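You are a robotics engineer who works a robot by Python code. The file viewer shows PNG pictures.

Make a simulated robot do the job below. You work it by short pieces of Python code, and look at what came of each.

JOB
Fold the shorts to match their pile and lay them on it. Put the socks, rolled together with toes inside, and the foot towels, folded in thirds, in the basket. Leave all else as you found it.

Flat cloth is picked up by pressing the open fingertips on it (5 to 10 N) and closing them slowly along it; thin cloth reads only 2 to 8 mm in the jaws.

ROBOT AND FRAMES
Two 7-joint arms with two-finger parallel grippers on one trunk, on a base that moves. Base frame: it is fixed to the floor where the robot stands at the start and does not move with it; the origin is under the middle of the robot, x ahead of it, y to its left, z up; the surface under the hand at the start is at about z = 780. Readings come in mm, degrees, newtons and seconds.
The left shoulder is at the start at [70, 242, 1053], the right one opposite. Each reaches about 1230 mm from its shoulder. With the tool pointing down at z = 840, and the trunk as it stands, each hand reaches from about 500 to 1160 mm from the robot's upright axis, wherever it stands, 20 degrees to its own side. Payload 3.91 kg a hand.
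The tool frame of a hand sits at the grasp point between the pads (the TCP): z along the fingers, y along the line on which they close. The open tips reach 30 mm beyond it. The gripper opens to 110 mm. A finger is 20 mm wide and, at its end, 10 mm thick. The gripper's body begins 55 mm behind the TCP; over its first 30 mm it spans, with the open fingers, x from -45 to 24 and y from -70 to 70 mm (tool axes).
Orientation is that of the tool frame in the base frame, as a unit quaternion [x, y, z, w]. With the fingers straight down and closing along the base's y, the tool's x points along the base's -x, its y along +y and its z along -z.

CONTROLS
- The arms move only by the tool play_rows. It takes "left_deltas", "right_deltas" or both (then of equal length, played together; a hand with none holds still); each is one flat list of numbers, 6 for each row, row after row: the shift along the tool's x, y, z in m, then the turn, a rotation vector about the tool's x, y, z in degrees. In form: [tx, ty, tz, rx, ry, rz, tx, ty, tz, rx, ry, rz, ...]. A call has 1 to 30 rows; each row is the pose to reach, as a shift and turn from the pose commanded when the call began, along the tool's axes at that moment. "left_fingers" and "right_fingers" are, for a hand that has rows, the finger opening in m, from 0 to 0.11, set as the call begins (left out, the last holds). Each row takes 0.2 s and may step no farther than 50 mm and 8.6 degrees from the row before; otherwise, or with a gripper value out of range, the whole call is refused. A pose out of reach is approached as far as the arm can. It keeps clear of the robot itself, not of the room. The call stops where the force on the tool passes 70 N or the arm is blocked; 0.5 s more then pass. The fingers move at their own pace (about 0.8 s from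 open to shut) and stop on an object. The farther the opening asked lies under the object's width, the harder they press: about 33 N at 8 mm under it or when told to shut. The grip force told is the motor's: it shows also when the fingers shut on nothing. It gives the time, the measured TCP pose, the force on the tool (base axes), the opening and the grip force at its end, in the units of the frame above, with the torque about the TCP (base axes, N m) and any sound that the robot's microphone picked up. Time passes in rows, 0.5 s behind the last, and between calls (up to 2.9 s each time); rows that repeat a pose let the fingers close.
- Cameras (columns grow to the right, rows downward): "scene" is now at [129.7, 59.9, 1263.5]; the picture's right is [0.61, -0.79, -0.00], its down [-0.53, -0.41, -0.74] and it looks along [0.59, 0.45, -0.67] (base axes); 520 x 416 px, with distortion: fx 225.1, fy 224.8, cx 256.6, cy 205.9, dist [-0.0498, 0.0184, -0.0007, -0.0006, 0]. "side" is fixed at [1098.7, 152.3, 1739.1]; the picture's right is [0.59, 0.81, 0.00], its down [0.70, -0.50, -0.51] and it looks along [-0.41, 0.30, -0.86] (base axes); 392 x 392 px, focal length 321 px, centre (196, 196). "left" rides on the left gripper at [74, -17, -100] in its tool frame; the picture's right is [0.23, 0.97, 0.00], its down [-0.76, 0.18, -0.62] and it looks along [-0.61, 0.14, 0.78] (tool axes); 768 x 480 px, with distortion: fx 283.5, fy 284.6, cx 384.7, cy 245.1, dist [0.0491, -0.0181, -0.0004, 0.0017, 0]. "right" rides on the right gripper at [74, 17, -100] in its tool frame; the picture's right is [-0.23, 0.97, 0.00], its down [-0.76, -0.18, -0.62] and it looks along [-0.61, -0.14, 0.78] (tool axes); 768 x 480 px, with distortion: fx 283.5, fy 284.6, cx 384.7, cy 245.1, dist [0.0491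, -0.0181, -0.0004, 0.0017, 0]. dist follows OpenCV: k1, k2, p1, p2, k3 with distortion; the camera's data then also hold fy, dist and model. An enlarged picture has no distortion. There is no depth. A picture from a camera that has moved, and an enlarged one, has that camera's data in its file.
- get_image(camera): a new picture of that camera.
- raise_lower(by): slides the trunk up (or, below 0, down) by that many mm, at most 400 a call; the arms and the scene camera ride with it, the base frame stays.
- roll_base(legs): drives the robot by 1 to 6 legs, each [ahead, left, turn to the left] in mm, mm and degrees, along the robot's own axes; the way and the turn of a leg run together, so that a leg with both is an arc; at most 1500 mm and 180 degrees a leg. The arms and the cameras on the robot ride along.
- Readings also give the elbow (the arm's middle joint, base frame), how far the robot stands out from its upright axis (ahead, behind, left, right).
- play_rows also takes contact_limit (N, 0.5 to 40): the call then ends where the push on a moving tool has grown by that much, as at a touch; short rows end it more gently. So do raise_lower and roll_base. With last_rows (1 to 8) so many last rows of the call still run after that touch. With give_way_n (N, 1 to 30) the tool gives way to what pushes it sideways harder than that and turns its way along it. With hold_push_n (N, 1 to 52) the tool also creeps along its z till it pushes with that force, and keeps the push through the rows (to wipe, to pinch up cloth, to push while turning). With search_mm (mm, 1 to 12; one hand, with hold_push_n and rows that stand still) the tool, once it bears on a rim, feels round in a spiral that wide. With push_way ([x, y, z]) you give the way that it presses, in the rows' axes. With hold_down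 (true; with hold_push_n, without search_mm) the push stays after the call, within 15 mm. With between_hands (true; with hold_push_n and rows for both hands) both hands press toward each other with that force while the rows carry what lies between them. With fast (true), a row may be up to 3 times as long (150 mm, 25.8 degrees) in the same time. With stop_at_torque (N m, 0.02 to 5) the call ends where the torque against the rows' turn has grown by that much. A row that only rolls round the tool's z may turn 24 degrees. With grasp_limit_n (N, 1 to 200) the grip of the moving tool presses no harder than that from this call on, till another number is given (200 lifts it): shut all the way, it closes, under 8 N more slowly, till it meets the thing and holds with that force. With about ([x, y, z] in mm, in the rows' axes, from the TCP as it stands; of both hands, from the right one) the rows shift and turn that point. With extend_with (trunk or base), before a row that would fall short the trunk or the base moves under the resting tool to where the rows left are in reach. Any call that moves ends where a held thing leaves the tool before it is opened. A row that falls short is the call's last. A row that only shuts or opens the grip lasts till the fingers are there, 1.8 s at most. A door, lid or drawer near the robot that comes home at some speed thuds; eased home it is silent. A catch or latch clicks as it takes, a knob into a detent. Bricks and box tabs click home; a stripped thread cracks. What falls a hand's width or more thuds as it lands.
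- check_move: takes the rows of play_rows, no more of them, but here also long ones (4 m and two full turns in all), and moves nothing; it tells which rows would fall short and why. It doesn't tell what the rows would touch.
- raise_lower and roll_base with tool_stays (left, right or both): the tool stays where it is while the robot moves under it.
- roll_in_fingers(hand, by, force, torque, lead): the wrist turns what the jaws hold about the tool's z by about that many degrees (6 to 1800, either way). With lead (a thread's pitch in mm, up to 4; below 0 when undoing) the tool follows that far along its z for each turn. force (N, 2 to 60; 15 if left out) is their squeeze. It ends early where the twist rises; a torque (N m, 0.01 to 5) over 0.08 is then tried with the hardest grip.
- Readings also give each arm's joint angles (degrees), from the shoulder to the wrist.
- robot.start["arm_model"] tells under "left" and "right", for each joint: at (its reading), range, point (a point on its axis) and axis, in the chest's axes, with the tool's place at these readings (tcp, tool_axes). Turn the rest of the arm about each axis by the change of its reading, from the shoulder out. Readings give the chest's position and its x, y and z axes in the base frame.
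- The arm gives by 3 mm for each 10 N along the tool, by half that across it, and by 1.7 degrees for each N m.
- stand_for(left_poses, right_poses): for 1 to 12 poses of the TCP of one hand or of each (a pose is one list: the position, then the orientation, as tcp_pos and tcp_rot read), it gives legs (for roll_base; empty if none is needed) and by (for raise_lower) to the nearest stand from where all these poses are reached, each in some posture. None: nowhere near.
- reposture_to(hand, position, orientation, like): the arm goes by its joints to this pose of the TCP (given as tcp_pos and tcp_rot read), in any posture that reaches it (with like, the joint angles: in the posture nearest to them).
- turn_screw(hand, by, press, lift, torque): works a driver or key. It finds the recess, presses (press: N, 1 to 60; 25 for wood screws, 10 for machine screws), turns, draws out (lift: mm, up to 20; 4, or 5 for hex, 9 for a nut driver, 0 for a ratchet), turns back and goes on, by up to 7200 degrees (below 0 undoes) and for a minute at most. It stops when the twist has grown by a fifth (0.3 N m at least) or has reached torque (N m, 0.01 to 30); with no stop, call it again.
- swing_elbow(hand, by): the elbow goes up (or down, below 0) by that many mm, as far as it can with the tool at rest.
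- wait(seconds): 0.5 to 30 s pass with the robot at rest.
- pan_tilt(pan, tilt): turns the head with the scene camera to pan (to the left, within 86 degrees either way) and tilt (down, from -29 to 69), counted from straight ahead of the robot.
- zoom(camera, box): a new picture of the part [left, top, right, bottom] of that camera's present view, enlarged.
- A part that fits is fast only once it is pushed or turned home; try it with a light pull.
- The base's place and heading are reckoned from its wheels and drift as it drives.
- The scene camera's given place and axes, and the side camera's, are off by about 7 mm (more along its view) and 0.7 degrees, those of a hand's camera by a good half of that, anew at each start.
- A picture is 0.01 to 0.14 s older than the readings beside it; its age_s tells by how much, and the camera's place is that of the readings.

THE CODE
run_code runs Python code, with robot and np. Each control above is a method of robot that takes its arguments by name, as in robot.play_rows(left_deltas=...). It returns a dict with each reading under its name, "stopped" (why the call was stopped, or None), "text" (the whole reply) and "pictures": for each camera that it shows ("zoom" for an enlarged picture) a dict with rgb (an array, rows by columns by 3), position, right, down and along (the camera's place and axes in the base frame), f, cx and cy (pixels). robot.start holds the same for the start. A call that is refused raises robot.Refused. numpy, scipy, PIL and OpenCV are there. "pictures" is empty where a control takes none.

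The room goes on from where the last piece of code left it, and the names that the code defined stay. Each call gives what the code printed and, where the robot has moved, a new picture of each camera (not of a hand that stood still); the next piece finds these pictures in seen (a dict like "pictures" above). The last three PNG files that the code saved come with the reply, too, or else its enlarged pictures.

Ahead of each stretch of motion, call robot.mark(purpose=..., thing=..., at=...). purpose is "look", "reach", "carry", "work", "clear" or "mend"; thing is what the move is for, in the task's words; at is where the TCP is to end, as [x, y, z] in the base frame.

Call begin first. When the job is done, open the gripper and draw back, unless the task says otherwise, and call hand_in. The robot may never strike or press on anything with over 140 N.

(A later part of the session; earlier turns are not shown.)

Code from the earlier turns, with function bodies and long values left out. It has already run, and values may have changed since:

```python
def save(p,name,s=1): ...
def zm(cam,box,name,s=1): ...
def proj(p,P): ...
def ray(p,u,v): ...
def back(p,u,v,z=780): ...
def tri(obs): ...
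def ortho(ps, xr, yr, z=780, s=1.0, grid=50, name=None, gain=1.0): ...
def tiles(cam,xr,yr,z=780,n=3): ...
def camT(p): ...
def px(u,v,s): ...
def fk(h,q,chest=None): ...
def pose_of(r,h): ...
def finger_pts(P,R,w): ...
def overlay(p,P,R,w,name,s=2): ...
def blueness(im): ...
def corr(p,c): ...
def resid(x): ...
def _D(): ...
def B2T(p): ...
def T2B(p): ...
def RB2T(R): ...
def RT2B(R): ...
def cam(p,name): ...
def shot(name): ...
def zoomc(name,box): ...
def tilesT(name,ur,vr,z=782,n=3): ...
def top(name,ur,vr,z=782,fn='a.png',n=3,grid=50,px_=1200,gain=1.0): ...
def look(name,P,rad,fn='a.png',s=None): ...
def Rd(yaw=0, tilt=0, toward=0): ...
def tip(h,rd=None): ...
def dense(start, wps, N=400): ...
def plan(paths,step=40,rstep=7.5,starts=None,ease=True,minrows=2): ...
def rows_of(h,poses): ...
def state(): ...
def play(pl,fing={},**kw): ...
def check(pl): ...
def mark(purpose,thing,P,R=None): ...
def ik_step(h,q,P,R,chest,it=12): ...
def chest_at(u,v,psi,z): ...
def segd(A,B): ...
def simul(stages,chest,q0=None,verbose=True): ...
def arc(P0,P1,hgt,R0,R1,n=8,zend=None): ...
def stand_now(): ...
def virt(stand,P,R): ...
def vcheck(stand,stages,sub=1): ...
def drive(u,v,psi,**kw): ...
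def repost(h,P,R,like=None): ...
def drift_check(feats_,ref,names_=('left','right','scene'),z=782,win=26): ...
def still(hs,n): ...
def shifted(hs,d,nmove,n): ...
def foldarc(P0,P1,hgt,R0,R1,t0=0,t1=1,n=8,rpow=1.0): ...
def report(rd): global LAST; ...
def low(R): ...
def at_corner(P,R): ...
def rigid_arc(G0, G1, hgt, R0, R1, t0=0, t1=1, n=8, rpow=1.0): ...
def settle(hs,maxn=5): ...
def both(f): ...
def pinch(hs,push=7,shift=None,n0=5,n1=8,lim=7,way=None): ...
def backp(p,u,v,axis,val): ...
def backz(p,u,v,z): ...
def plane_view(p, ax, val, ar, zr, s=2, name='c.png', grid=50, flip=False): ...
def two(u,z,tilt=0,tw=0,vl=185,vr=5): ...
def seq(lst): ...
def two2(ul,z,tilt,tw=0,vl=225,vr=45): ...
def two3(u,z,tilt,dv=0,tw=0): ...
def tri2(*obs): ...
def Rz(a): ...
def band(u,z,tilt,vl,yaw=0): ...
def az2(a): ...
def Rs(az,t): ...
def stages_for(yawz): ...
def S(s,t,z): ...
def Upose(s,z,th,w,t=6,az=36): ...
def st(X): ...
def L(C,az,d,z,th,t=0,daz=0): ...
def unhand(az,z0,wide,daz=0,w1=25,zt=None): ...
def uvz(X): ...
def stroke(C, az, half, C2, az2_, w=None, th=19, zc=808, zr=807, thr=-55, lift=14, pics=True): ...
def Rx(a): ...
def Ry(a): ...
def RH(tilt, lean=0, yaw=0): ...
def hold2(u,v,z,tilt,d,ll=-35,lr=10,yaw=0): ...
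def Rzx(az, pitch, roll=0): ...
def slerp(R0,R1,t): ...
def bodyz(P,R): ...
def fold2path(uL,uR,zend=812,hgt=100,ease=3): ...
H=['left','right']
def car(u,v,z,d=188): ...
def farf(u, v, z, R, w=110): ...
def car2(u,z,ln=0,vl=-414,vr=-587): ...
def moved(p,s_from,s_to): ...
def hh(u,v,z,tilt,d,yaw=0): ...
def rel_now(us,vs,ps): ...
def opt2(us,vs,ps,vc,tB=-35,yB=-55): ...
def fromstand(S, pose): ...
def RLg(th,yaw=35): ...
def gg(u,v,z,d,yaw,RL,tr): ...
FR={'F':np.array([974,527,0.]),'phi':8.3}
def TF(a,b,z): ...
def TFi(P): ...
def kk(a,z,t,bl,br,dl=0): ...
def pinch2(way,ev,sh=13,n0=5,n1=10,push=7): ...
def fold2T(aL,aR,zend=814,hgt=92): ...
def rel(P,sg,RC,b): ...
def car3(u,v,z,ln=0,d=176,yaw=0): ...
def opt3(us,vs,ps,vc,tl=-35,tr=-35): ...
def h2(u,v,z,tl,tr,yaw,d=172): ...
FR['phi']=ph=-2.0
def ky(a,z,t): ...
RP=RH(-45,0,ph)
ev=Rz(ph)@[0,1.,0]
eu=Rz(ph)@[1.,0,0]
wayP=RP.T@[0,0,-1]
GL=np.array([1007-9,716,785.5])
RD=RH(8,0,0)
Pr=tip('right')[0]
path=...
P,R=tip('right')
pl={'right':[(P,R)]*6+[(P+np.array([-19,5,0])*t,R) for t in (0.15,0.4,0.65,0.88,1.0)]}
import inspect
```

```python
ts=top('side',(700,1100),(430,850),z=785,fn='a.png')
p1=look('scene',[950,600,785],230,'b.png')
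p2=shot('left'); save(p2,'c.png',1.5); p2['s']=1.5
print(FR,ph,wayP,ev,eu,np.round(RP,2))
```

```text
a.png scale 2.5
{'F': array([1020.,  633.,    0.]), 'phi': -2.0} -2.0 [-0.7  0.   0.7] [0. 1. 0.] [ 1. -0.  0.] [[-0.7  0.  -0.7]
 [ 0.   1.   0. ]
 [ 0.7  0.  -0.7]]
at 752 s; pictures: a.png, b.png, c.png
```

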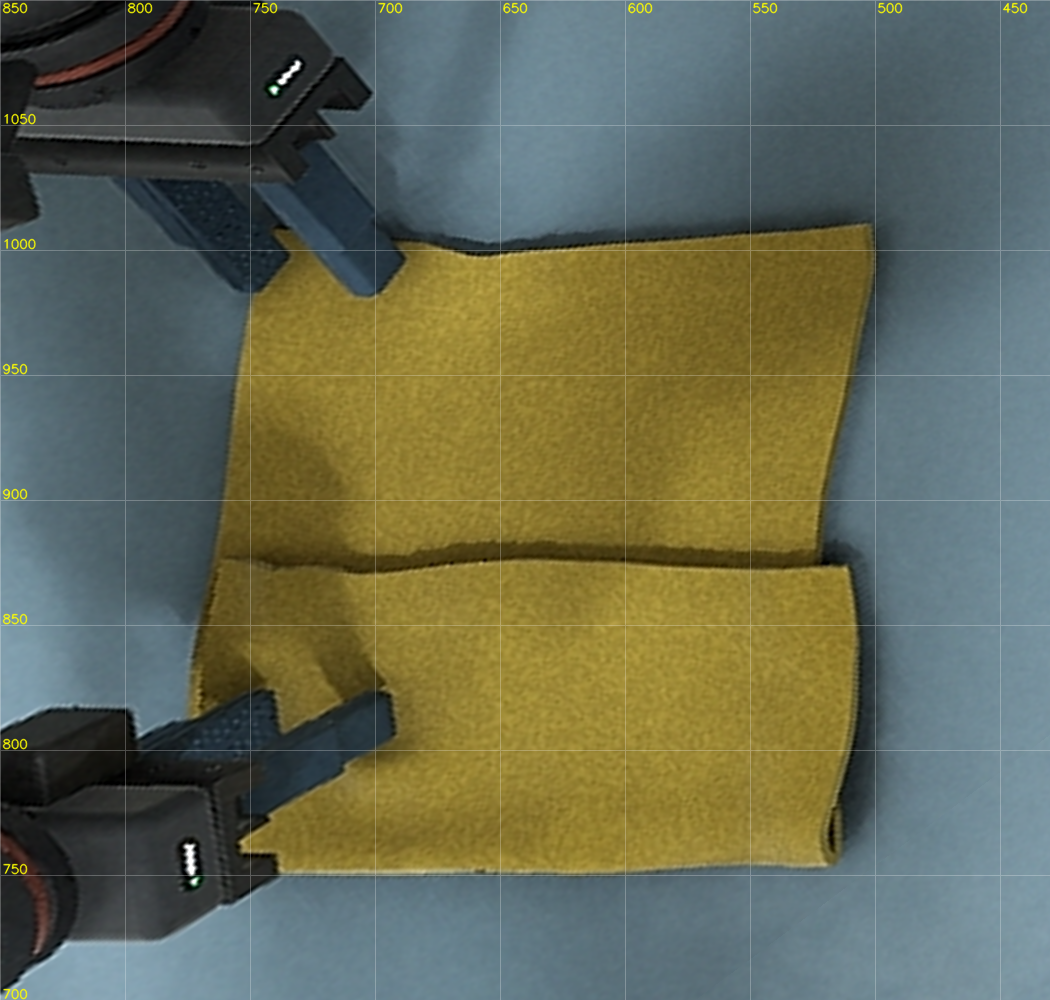

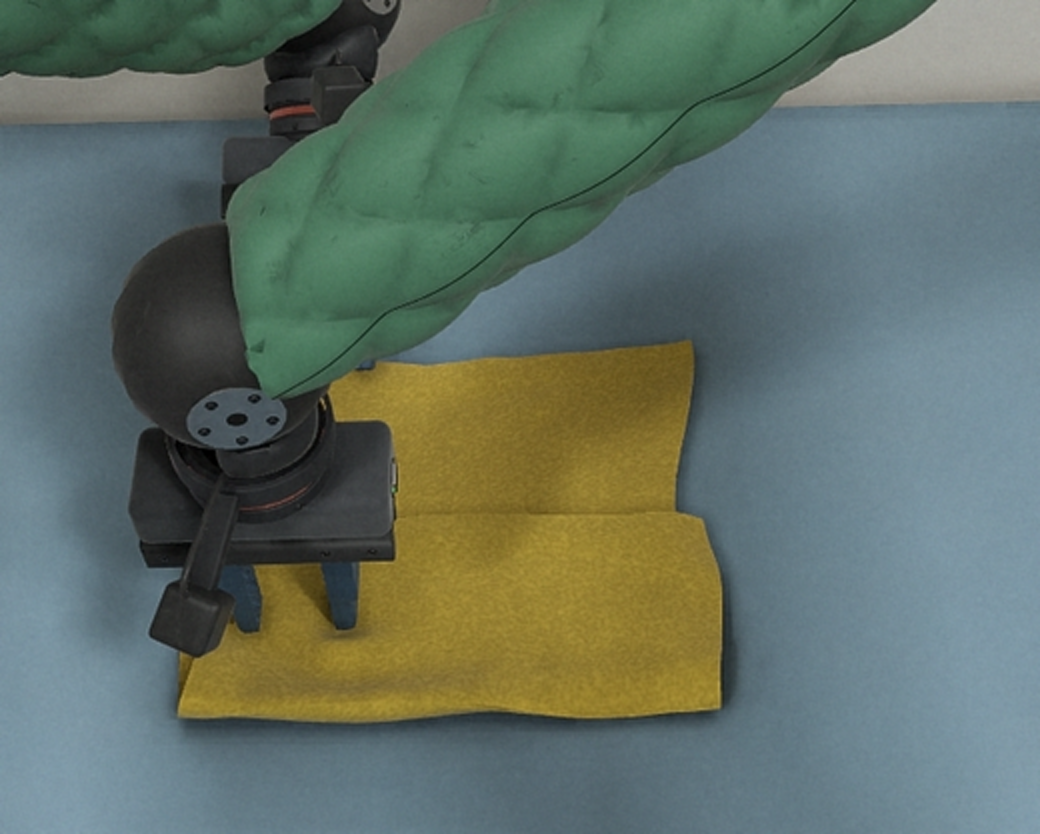

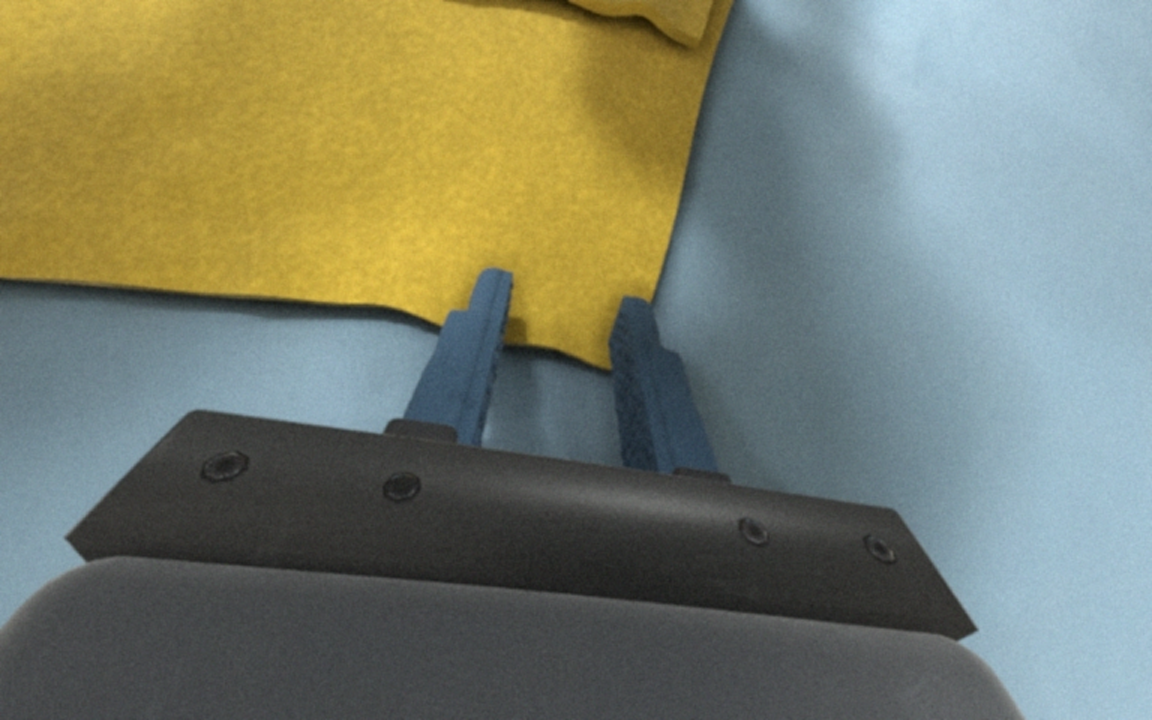

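```python
P,R=tip('right')
G=at_corner([1004,520,785.5],RP)
path={'right':[(P+[0,-4,28],R),(np.array([880,600,850.]),slerp(R,RP,0.45)),(G+[0,2,40],slerp(R,RP,0.95)),(G+[0,0,16],RP)]}
simul([('go',path)],chest_at(*stand_now()))
pl=plan(path); check(pl)
```

```text
go rows 10 err {'right': 0} gap 171 elbz 1173 {'right': [89, 11, -123, 53, 136, -101, 34]}
check: every row is in reach
at 752 s; pictures: scene, side
```

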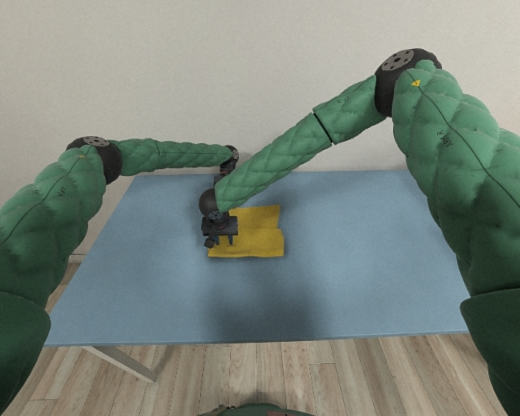

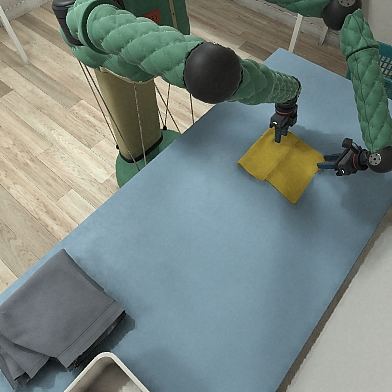

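```python
mark('reach','yellow foot towel',G,RP)
play(pl,{'right':36}); state()
ts=top('right',(850,1060),(440,660),z=784,fn='a.png',grid=20)
ts=top('left',(850,1060),(600,820),z=784,fn='b.png',grid=20)
ts=top('side',(700,1100),(430,850),z=785,fn='c.png')
```

```text
left tip [991.9 715.7 790.1] z [-0.71, 0.02, -0.7] y [0.03, 1.0, -0.0] w 36.1 gf 0.0 F [-1.3  3.1  4.9] q [87, 19, -116, 60, 128, -101, 36] elb [768, 984, 1160]
right tip [997.4 520.5 806.1] z [-0.71, 0.03, -0.7] y [0.03, 1.0, 0.01] w 36.1 gf 0.1 F [ 1.   0.1 -0.8] q [88, 14, -118, 57, 133, -101, 36] elb [759, 259, 1172]
a.png scale 4.762
b.png scale 4.762
c.png scale 2.5
at 755 s; pictures: scene, right, side, a.png, b.png, c.png
```

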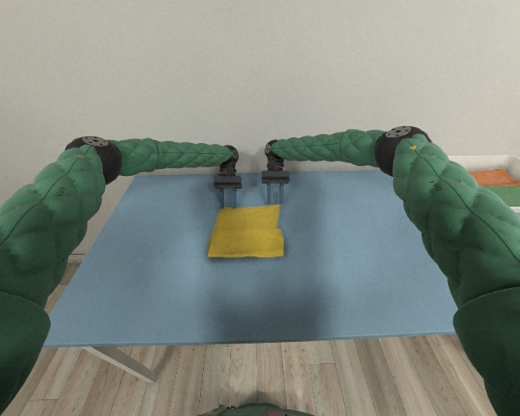

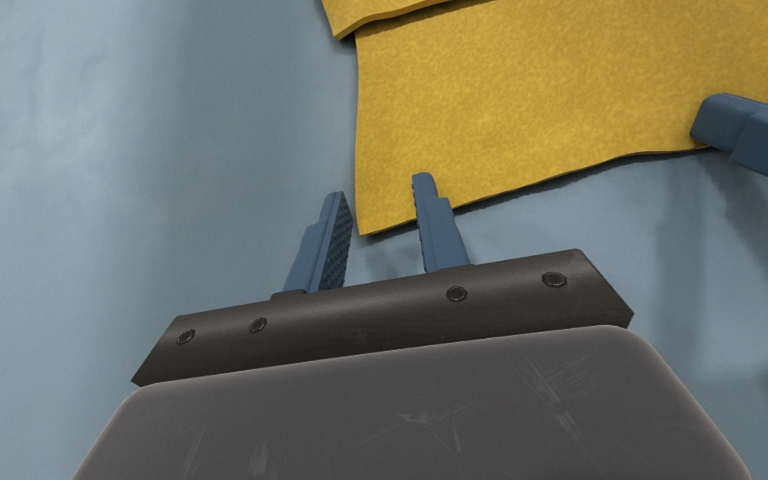

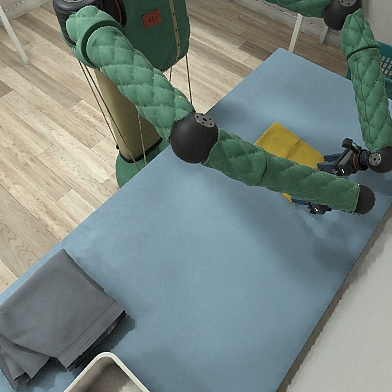

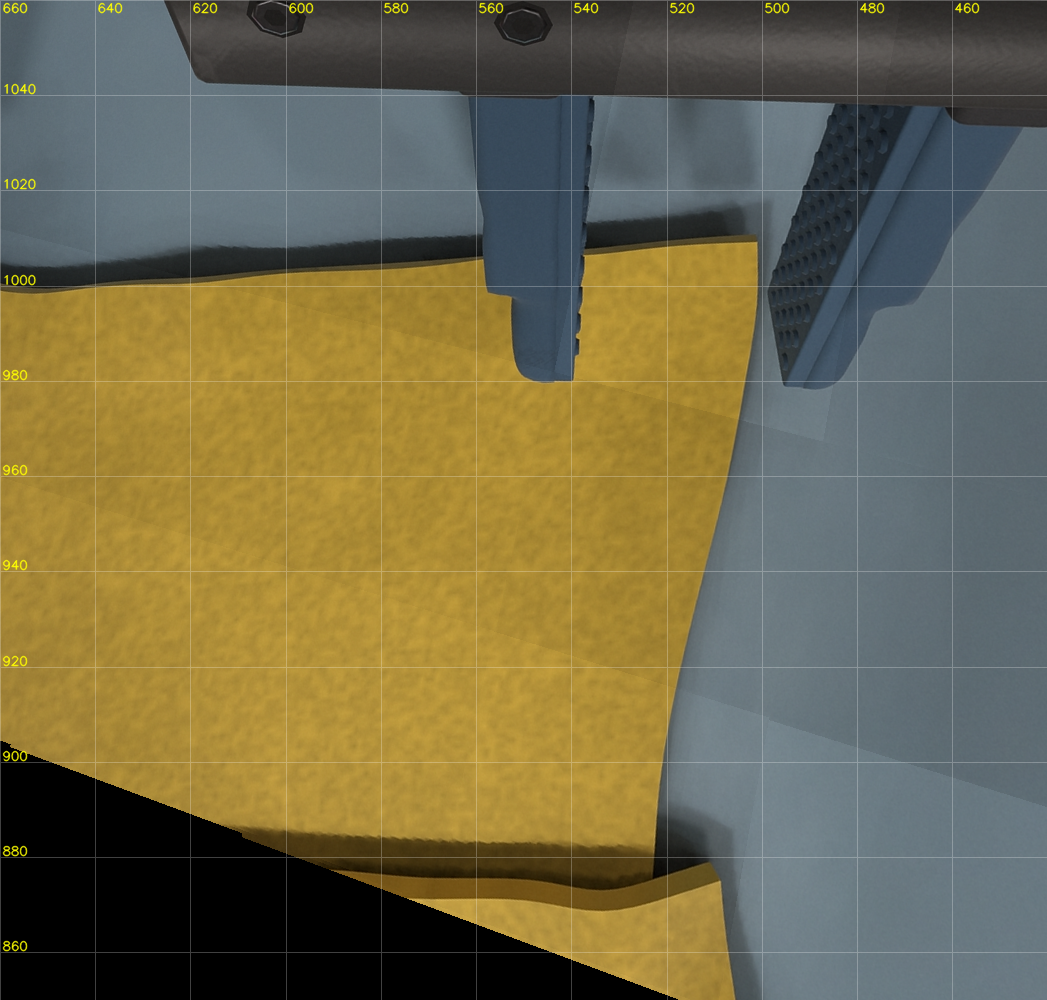

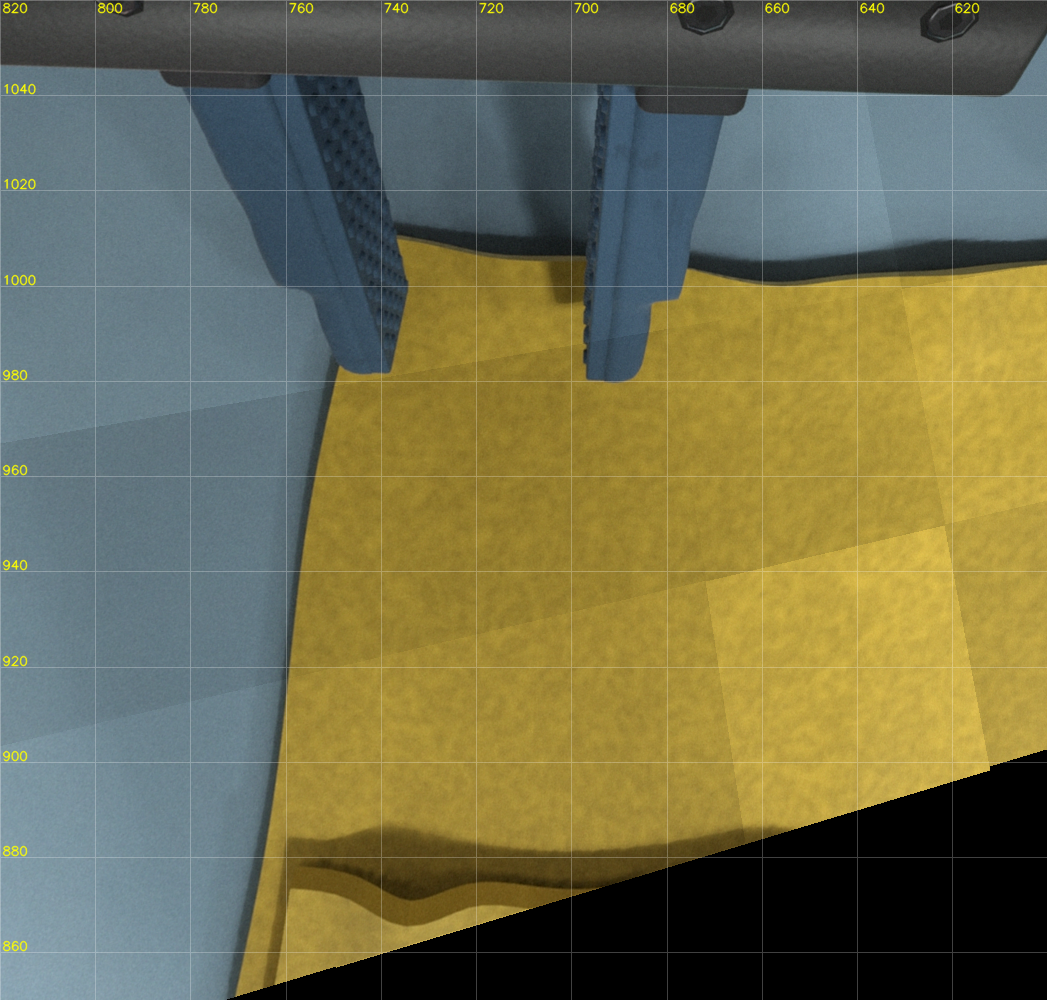

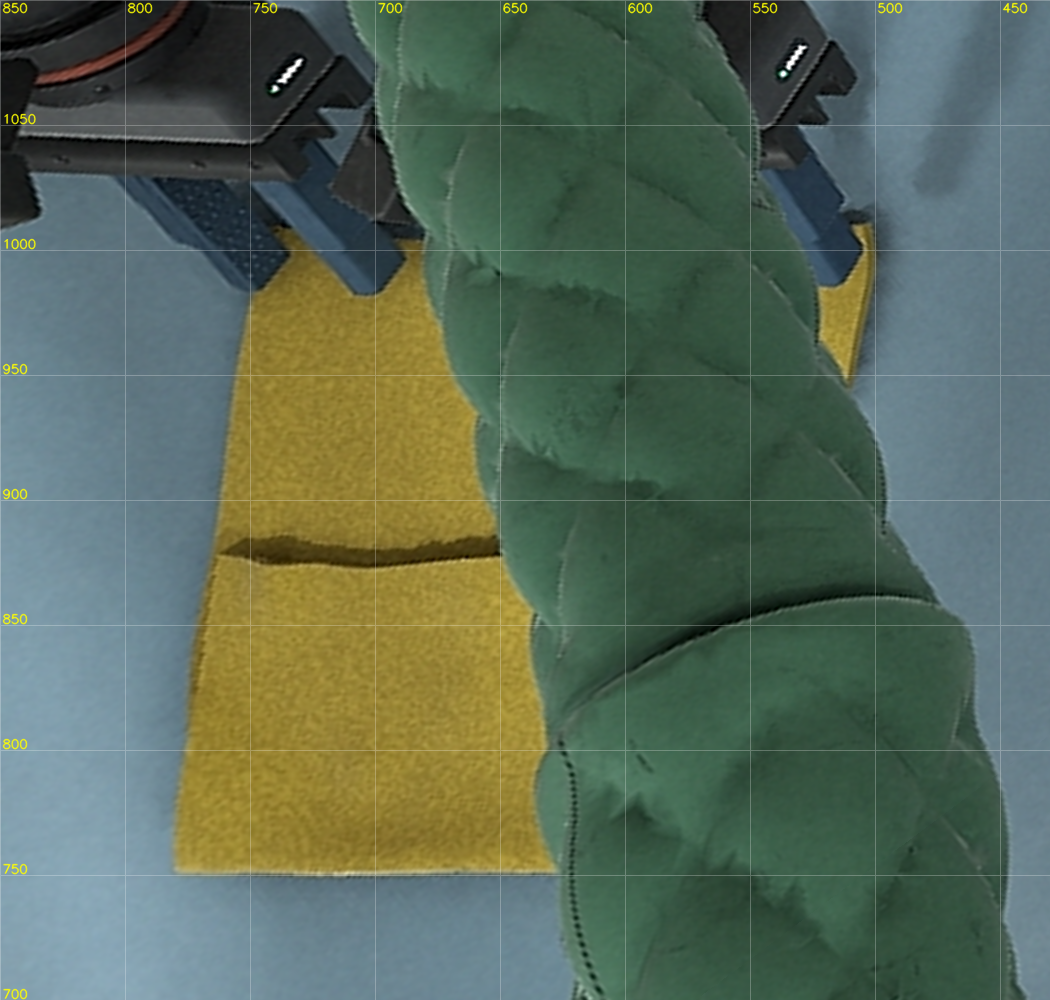

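```python
G=at_corner([999,528,785.5],RP)
mark('reach','yellow foot towel',G,RP)
play(plan({'right':[(G,RP)]},step=12))
state()
pinch2(wayP,ev)
p1=shot('left'); save(p1,'a.png',1.3); p2=shot('right'); save(p2,'b.png',1.3)
p3=look('scene',[900,620,785],230,'c.png')
```

```text
left tip [992.  715.9 789.9] z [-0.71, 0.02, -0.71] y [0.03, 1.0, -0.0] w 36.1 gf 0.1 F [-1.7  2.   6.8] q [87, 19, -116, 60, 128, -101, 36] elb [768, 984, 1159]
right tip [991.8 528.7 792.4] z [-0.71, 0.02, -0.71] y [0.03, 1.0, -0.0] w 36.1 gf 0.1 F [ 1.  -0.  -0.5] q [88, 14, -118, 57, 132, -100, 37] elb [760, 263, 1165]
left tip [991.5 703.5 789.9] z [-0.71, 0.03, -0.71] y [0.03, 1.0, 0.01] w 4.8 gf 7.8 F [-1.7  3.8  6.1] q [86, 18, -115, 60, 128, -102, 37] elb [770, 976, 1155]
right tip [993.4 540.5 788.7] z [-0.7, 0.02, -0.71] y [0.03, 1.0, -0.01] w 4.8 gf 6.6 F [ 0.6 -2.3  8.1] q [87, 12, -117, 56, 132, -100, 38] elb [761, 275, 1157]
left tip [991.4 702.9 790. ] z [-0.7, 0.02, -0.71] y [0.03, 1.0, 0.0] w 3.6 gf 33.1 F [-1.3  2.8  5. ] q [86, 18, -115, 60, 128, -101, 37] elb [770, 977, 1157]
right tip [993.7 541.4 788.9] z [-0.71, 0.01, -0.71] y [0.03, 1.0, -0.01] w 4.2 gf 17.6 F [ 0.7 -1.1  5.4] q [87, 12, -117, 56, 132, -100, 38] elb [761, 276, 1157]
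at 762 s; pictures: scene, right, left, side, a.png, b.png, c.png
```

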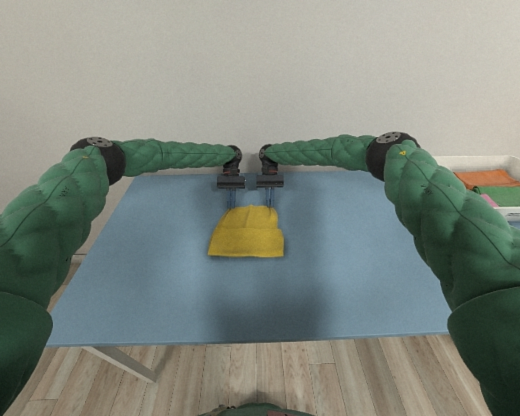

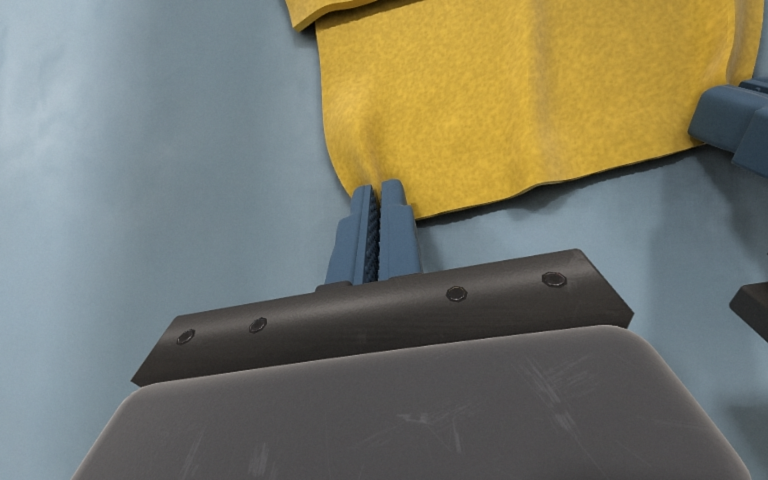

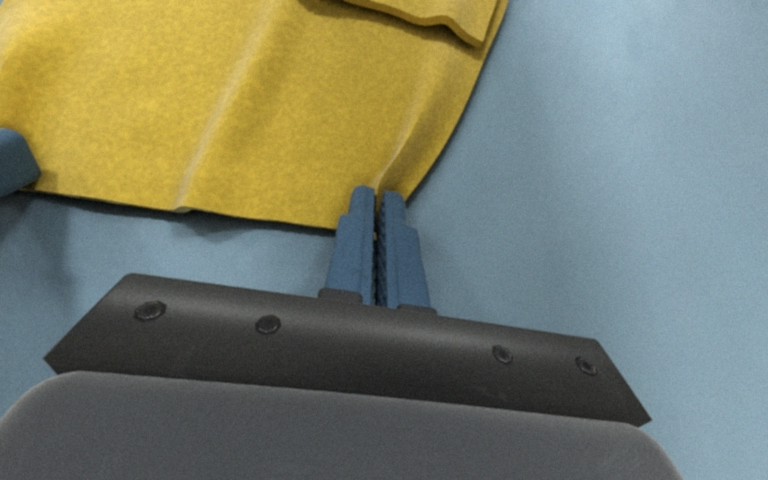

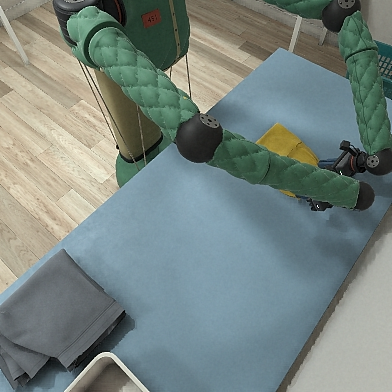

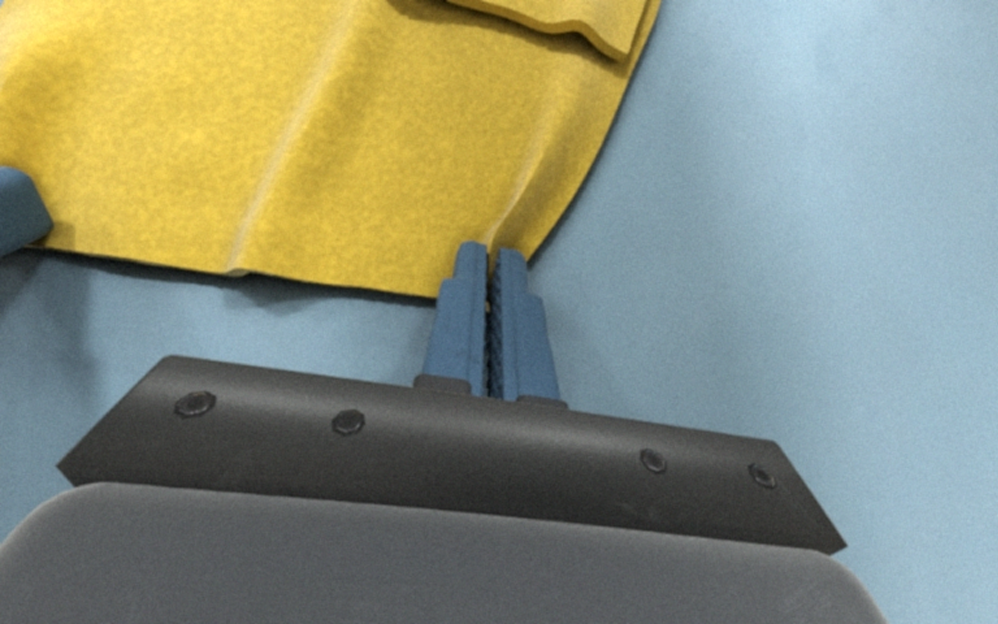

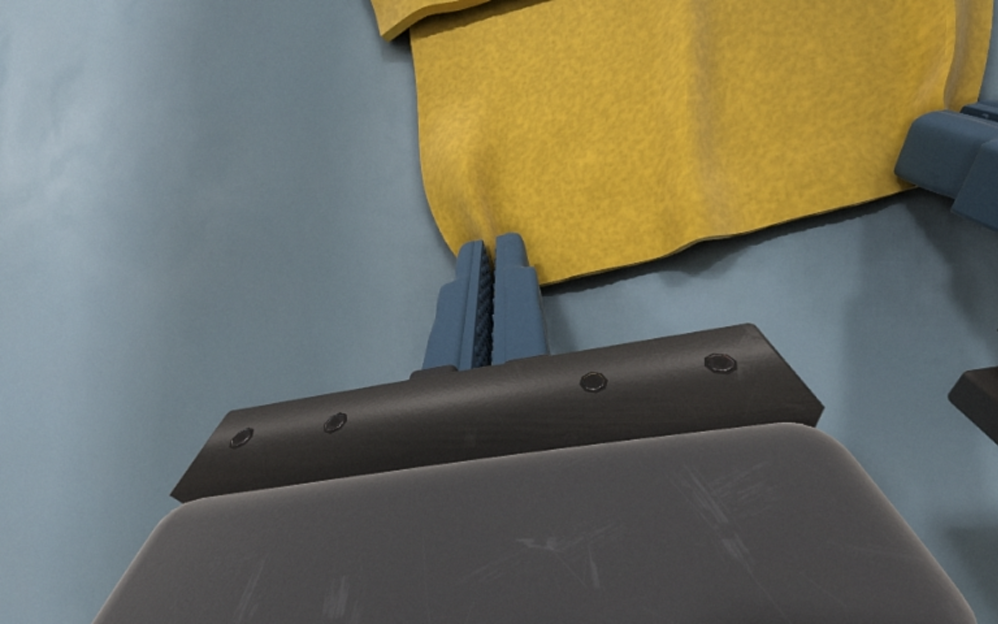

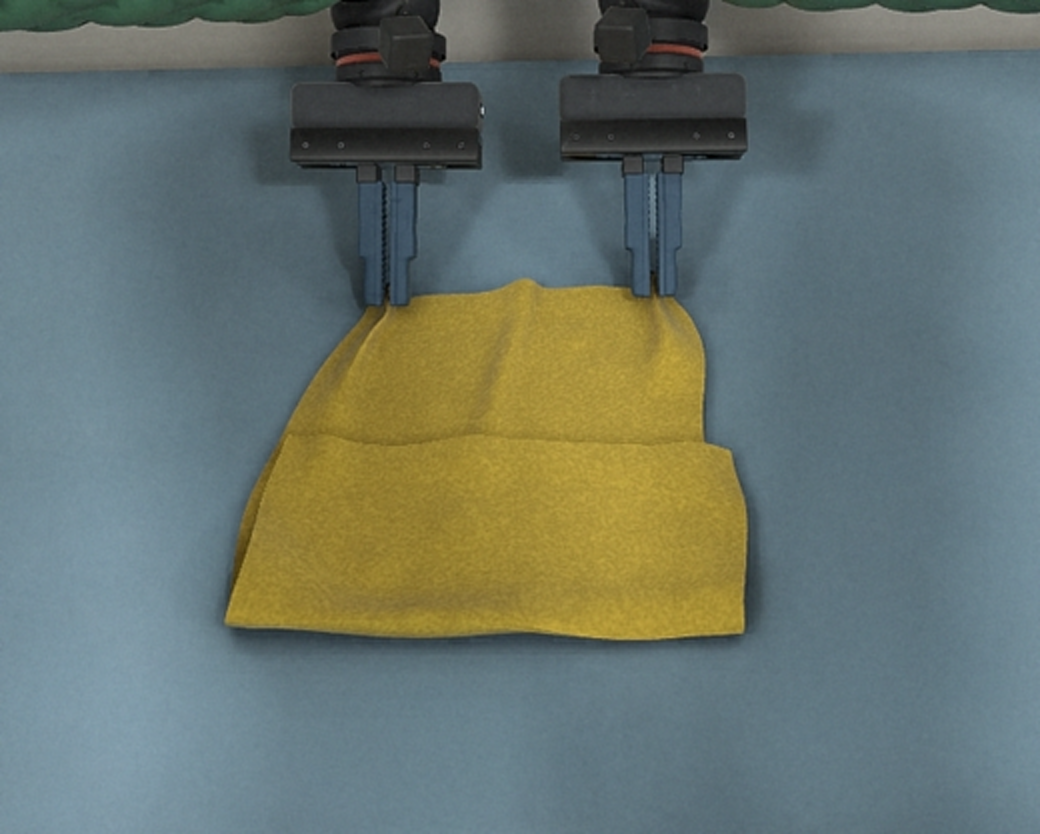

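```python
RE=RH(48,0,-1)
paths={}
for h,G1 in (('left',[789,730,814]),('right',[790,559,814])):
    P,R=tip(h); G0=P+low(RP); G0[2]=786
    paths[h]=rigid_arc(G0,np.array(G1,float),92,RP,RE,n=10)
simul([('fold',paths)],chest_at(*stand_now()))
pl=plan(paths,step=25,rstep=6); rd=check(pl); print(len(pl['left']))
for P,R in paths['left']: print(np.round(P))
```

```text
fold rows 14 err {'left': 0, 'right': 0} gap 160 elbz 1138 {'left': [82, 44, -119, 135, 13, -83, 110], 'right': [90, 28, -125, 131, 20, -85, 120]}
check: every row is in reach
17
[985. 704. 821.]
[970. 706. 847.]
[946. 709. 869.]
[916. 712. 885.]
[884. 717. 892.]
[852. 721. 890.]
[823. 725. 879.]
[800. 728. 860.]
[786. 729. 835.]
[782. 730. 807.]
at 762 s; pictures: scene, side
```

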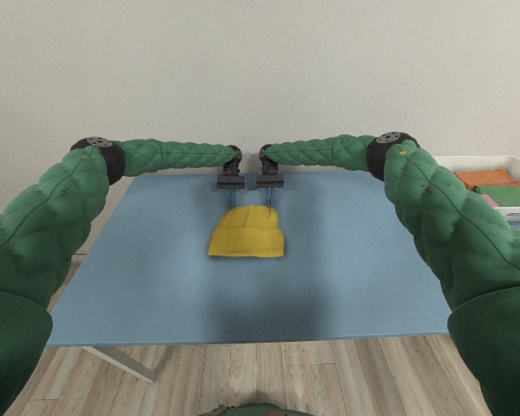

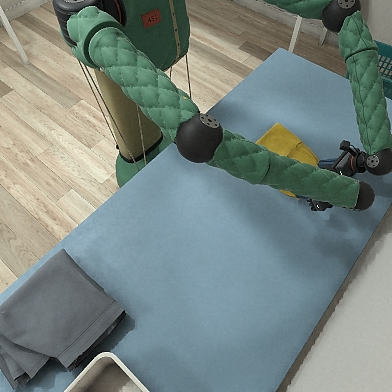

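```python
mark('work','yellow foot towel',*paths['left'][-1])
play(pl); state()
ts=top('side',(700,1000),(450,830),z=790,fn='a.png',grid=20)
p1=shot('left'); save(p1,'b.png',1.3); p2=shot('right'); save(p2,'c.png',1.3)
```

```text
left tip [781.7 731.5 805. ] z [0.74, -0.02, -0.67] y [0.02, 1.0, -0.01] w 3.8 gf 20.3 F [2.  0.4 0.2] q [88, 42, -125, 136, 14, -82, 114] elb [674, 1185, 1170]
right tip [781.7 559.8 804. ] z [0.74, -0.02, -0.67] y [0.03, 1.0, 0.0] w 4.0 gf 17.7 F [-0.8 -0.8 -0.1] q [93, 26, -128, 132, 20, -86, 124] elb [722, 143, 1205]
a.png scale 3.158
at 766 s; pictures: scene, right, left, side, a.png, b.png, c.png
```

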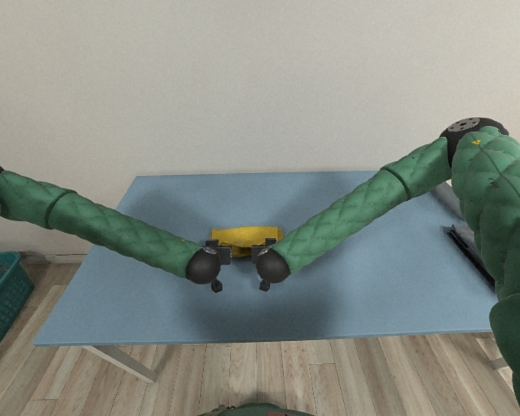

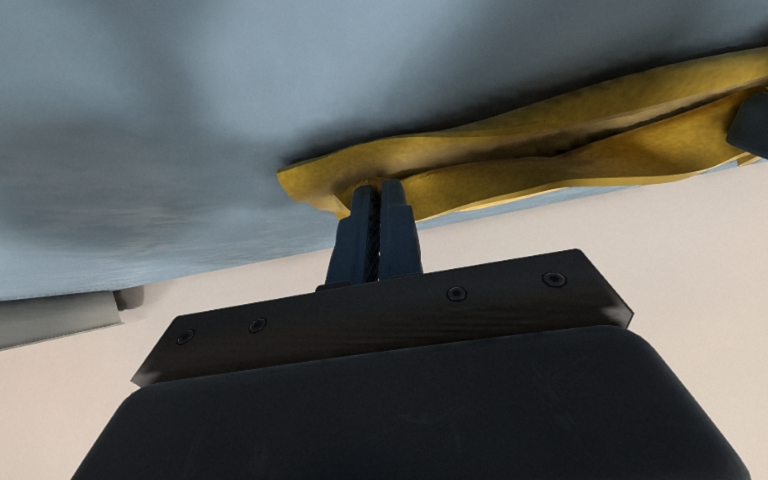

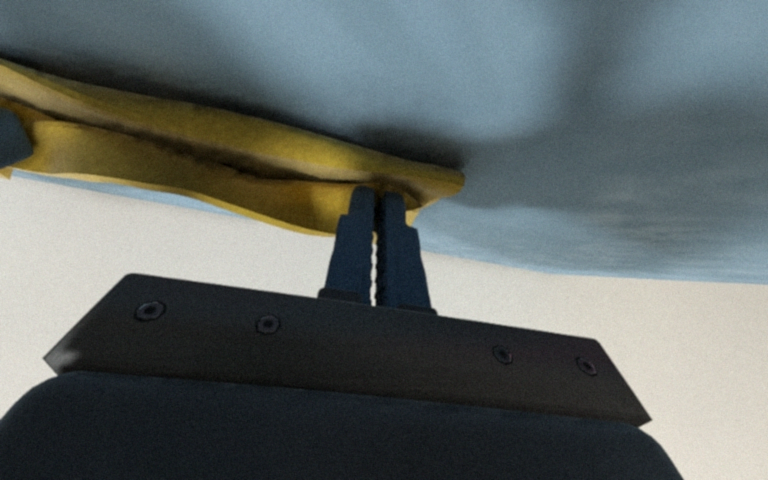

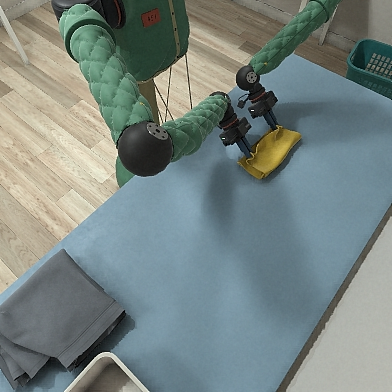

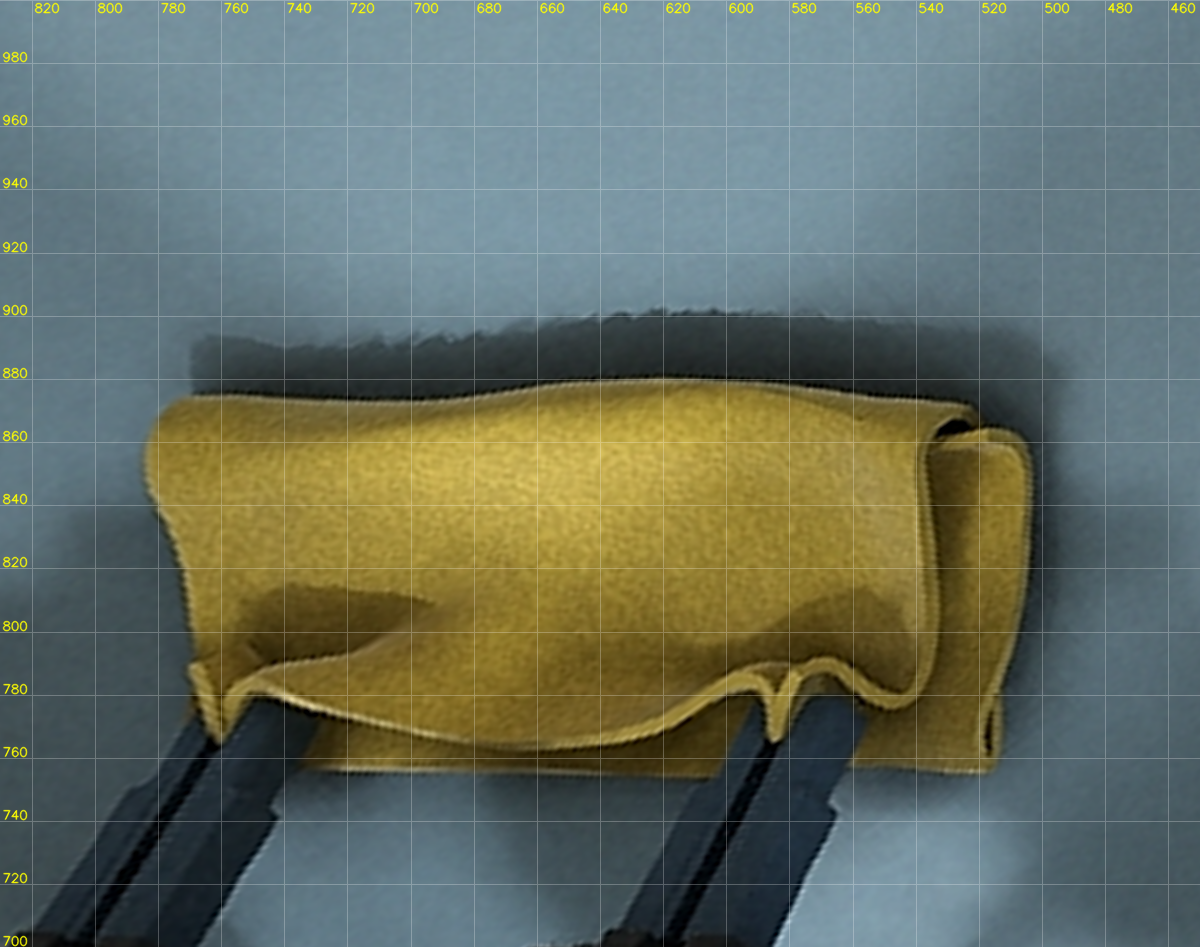

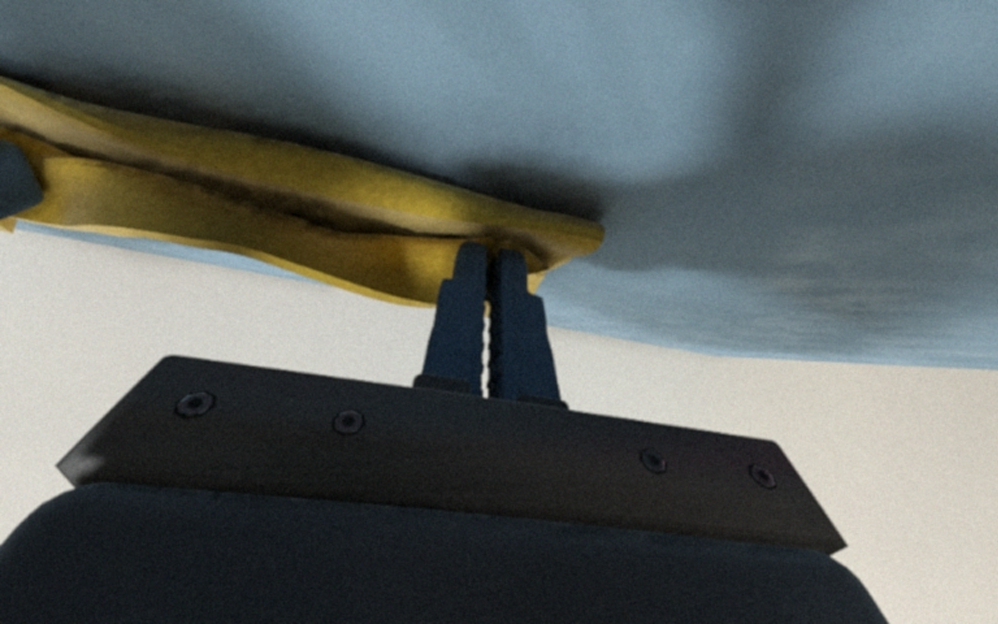

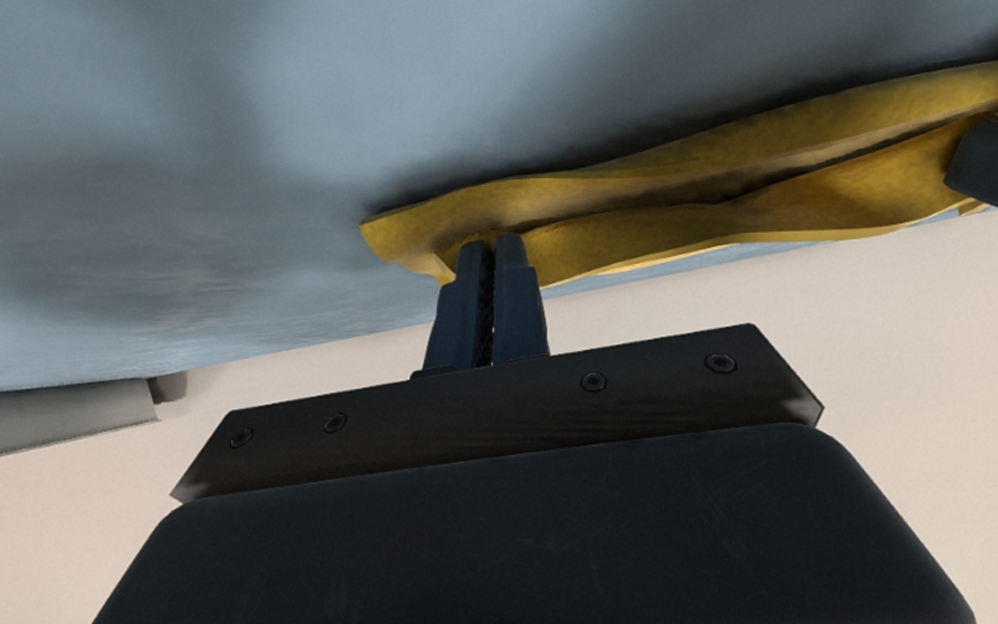

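```python
pl={}
for h,sg in (('left',1),('right',-1)):
    P,R=tip(h)
    pl[h]=[(P+[0,sg*1,2],R),(P+[0,sg*3,4],R),(P+[-1,sg*5,5],R),(P+[-3,sg*6,6],R),(P+[-12,sg*6,11],R),(P+[-28,sg*6,22],R),(P+[-42,sg*6,40],R)]
mark('clear','yellow foot towel',*pl['left'][-1])
play(pl,{'left':26,'right':26},grasp_limit_n=200); state()
ts=top('side',(700,1000),(450,830),z=790,fn='a.png',grid=20)
p1=look('side',[815,645,790],190,'b.png')
p2=look('scene',[815,645,790],190,'c.png')
```

```text
left tip [738.1 737.6 845.9] z [0.74, -0.02, -0.67] y [0.02, 1.0, -0.0] w 25.8 gf 0.1 F [2.4 0.2 0.1] q [90, 43, -124, 143, 15, -88, 115] elb [666, 1195, 1183]
right tip [738.8 553.4 843.2] z [0.74, -0.02, -0.67] y [0.02, 1.0, 0.0] w 25.9 gf 0.0 F [-0.3 -0.5 -0.4] q [94, 27, -127, 139, 22, -90, 126] elb [718, 137, 1222]
a.png scale 3.158
at 769 s; pictures: scene, right, left, side, a.png, b.png, c.png
```

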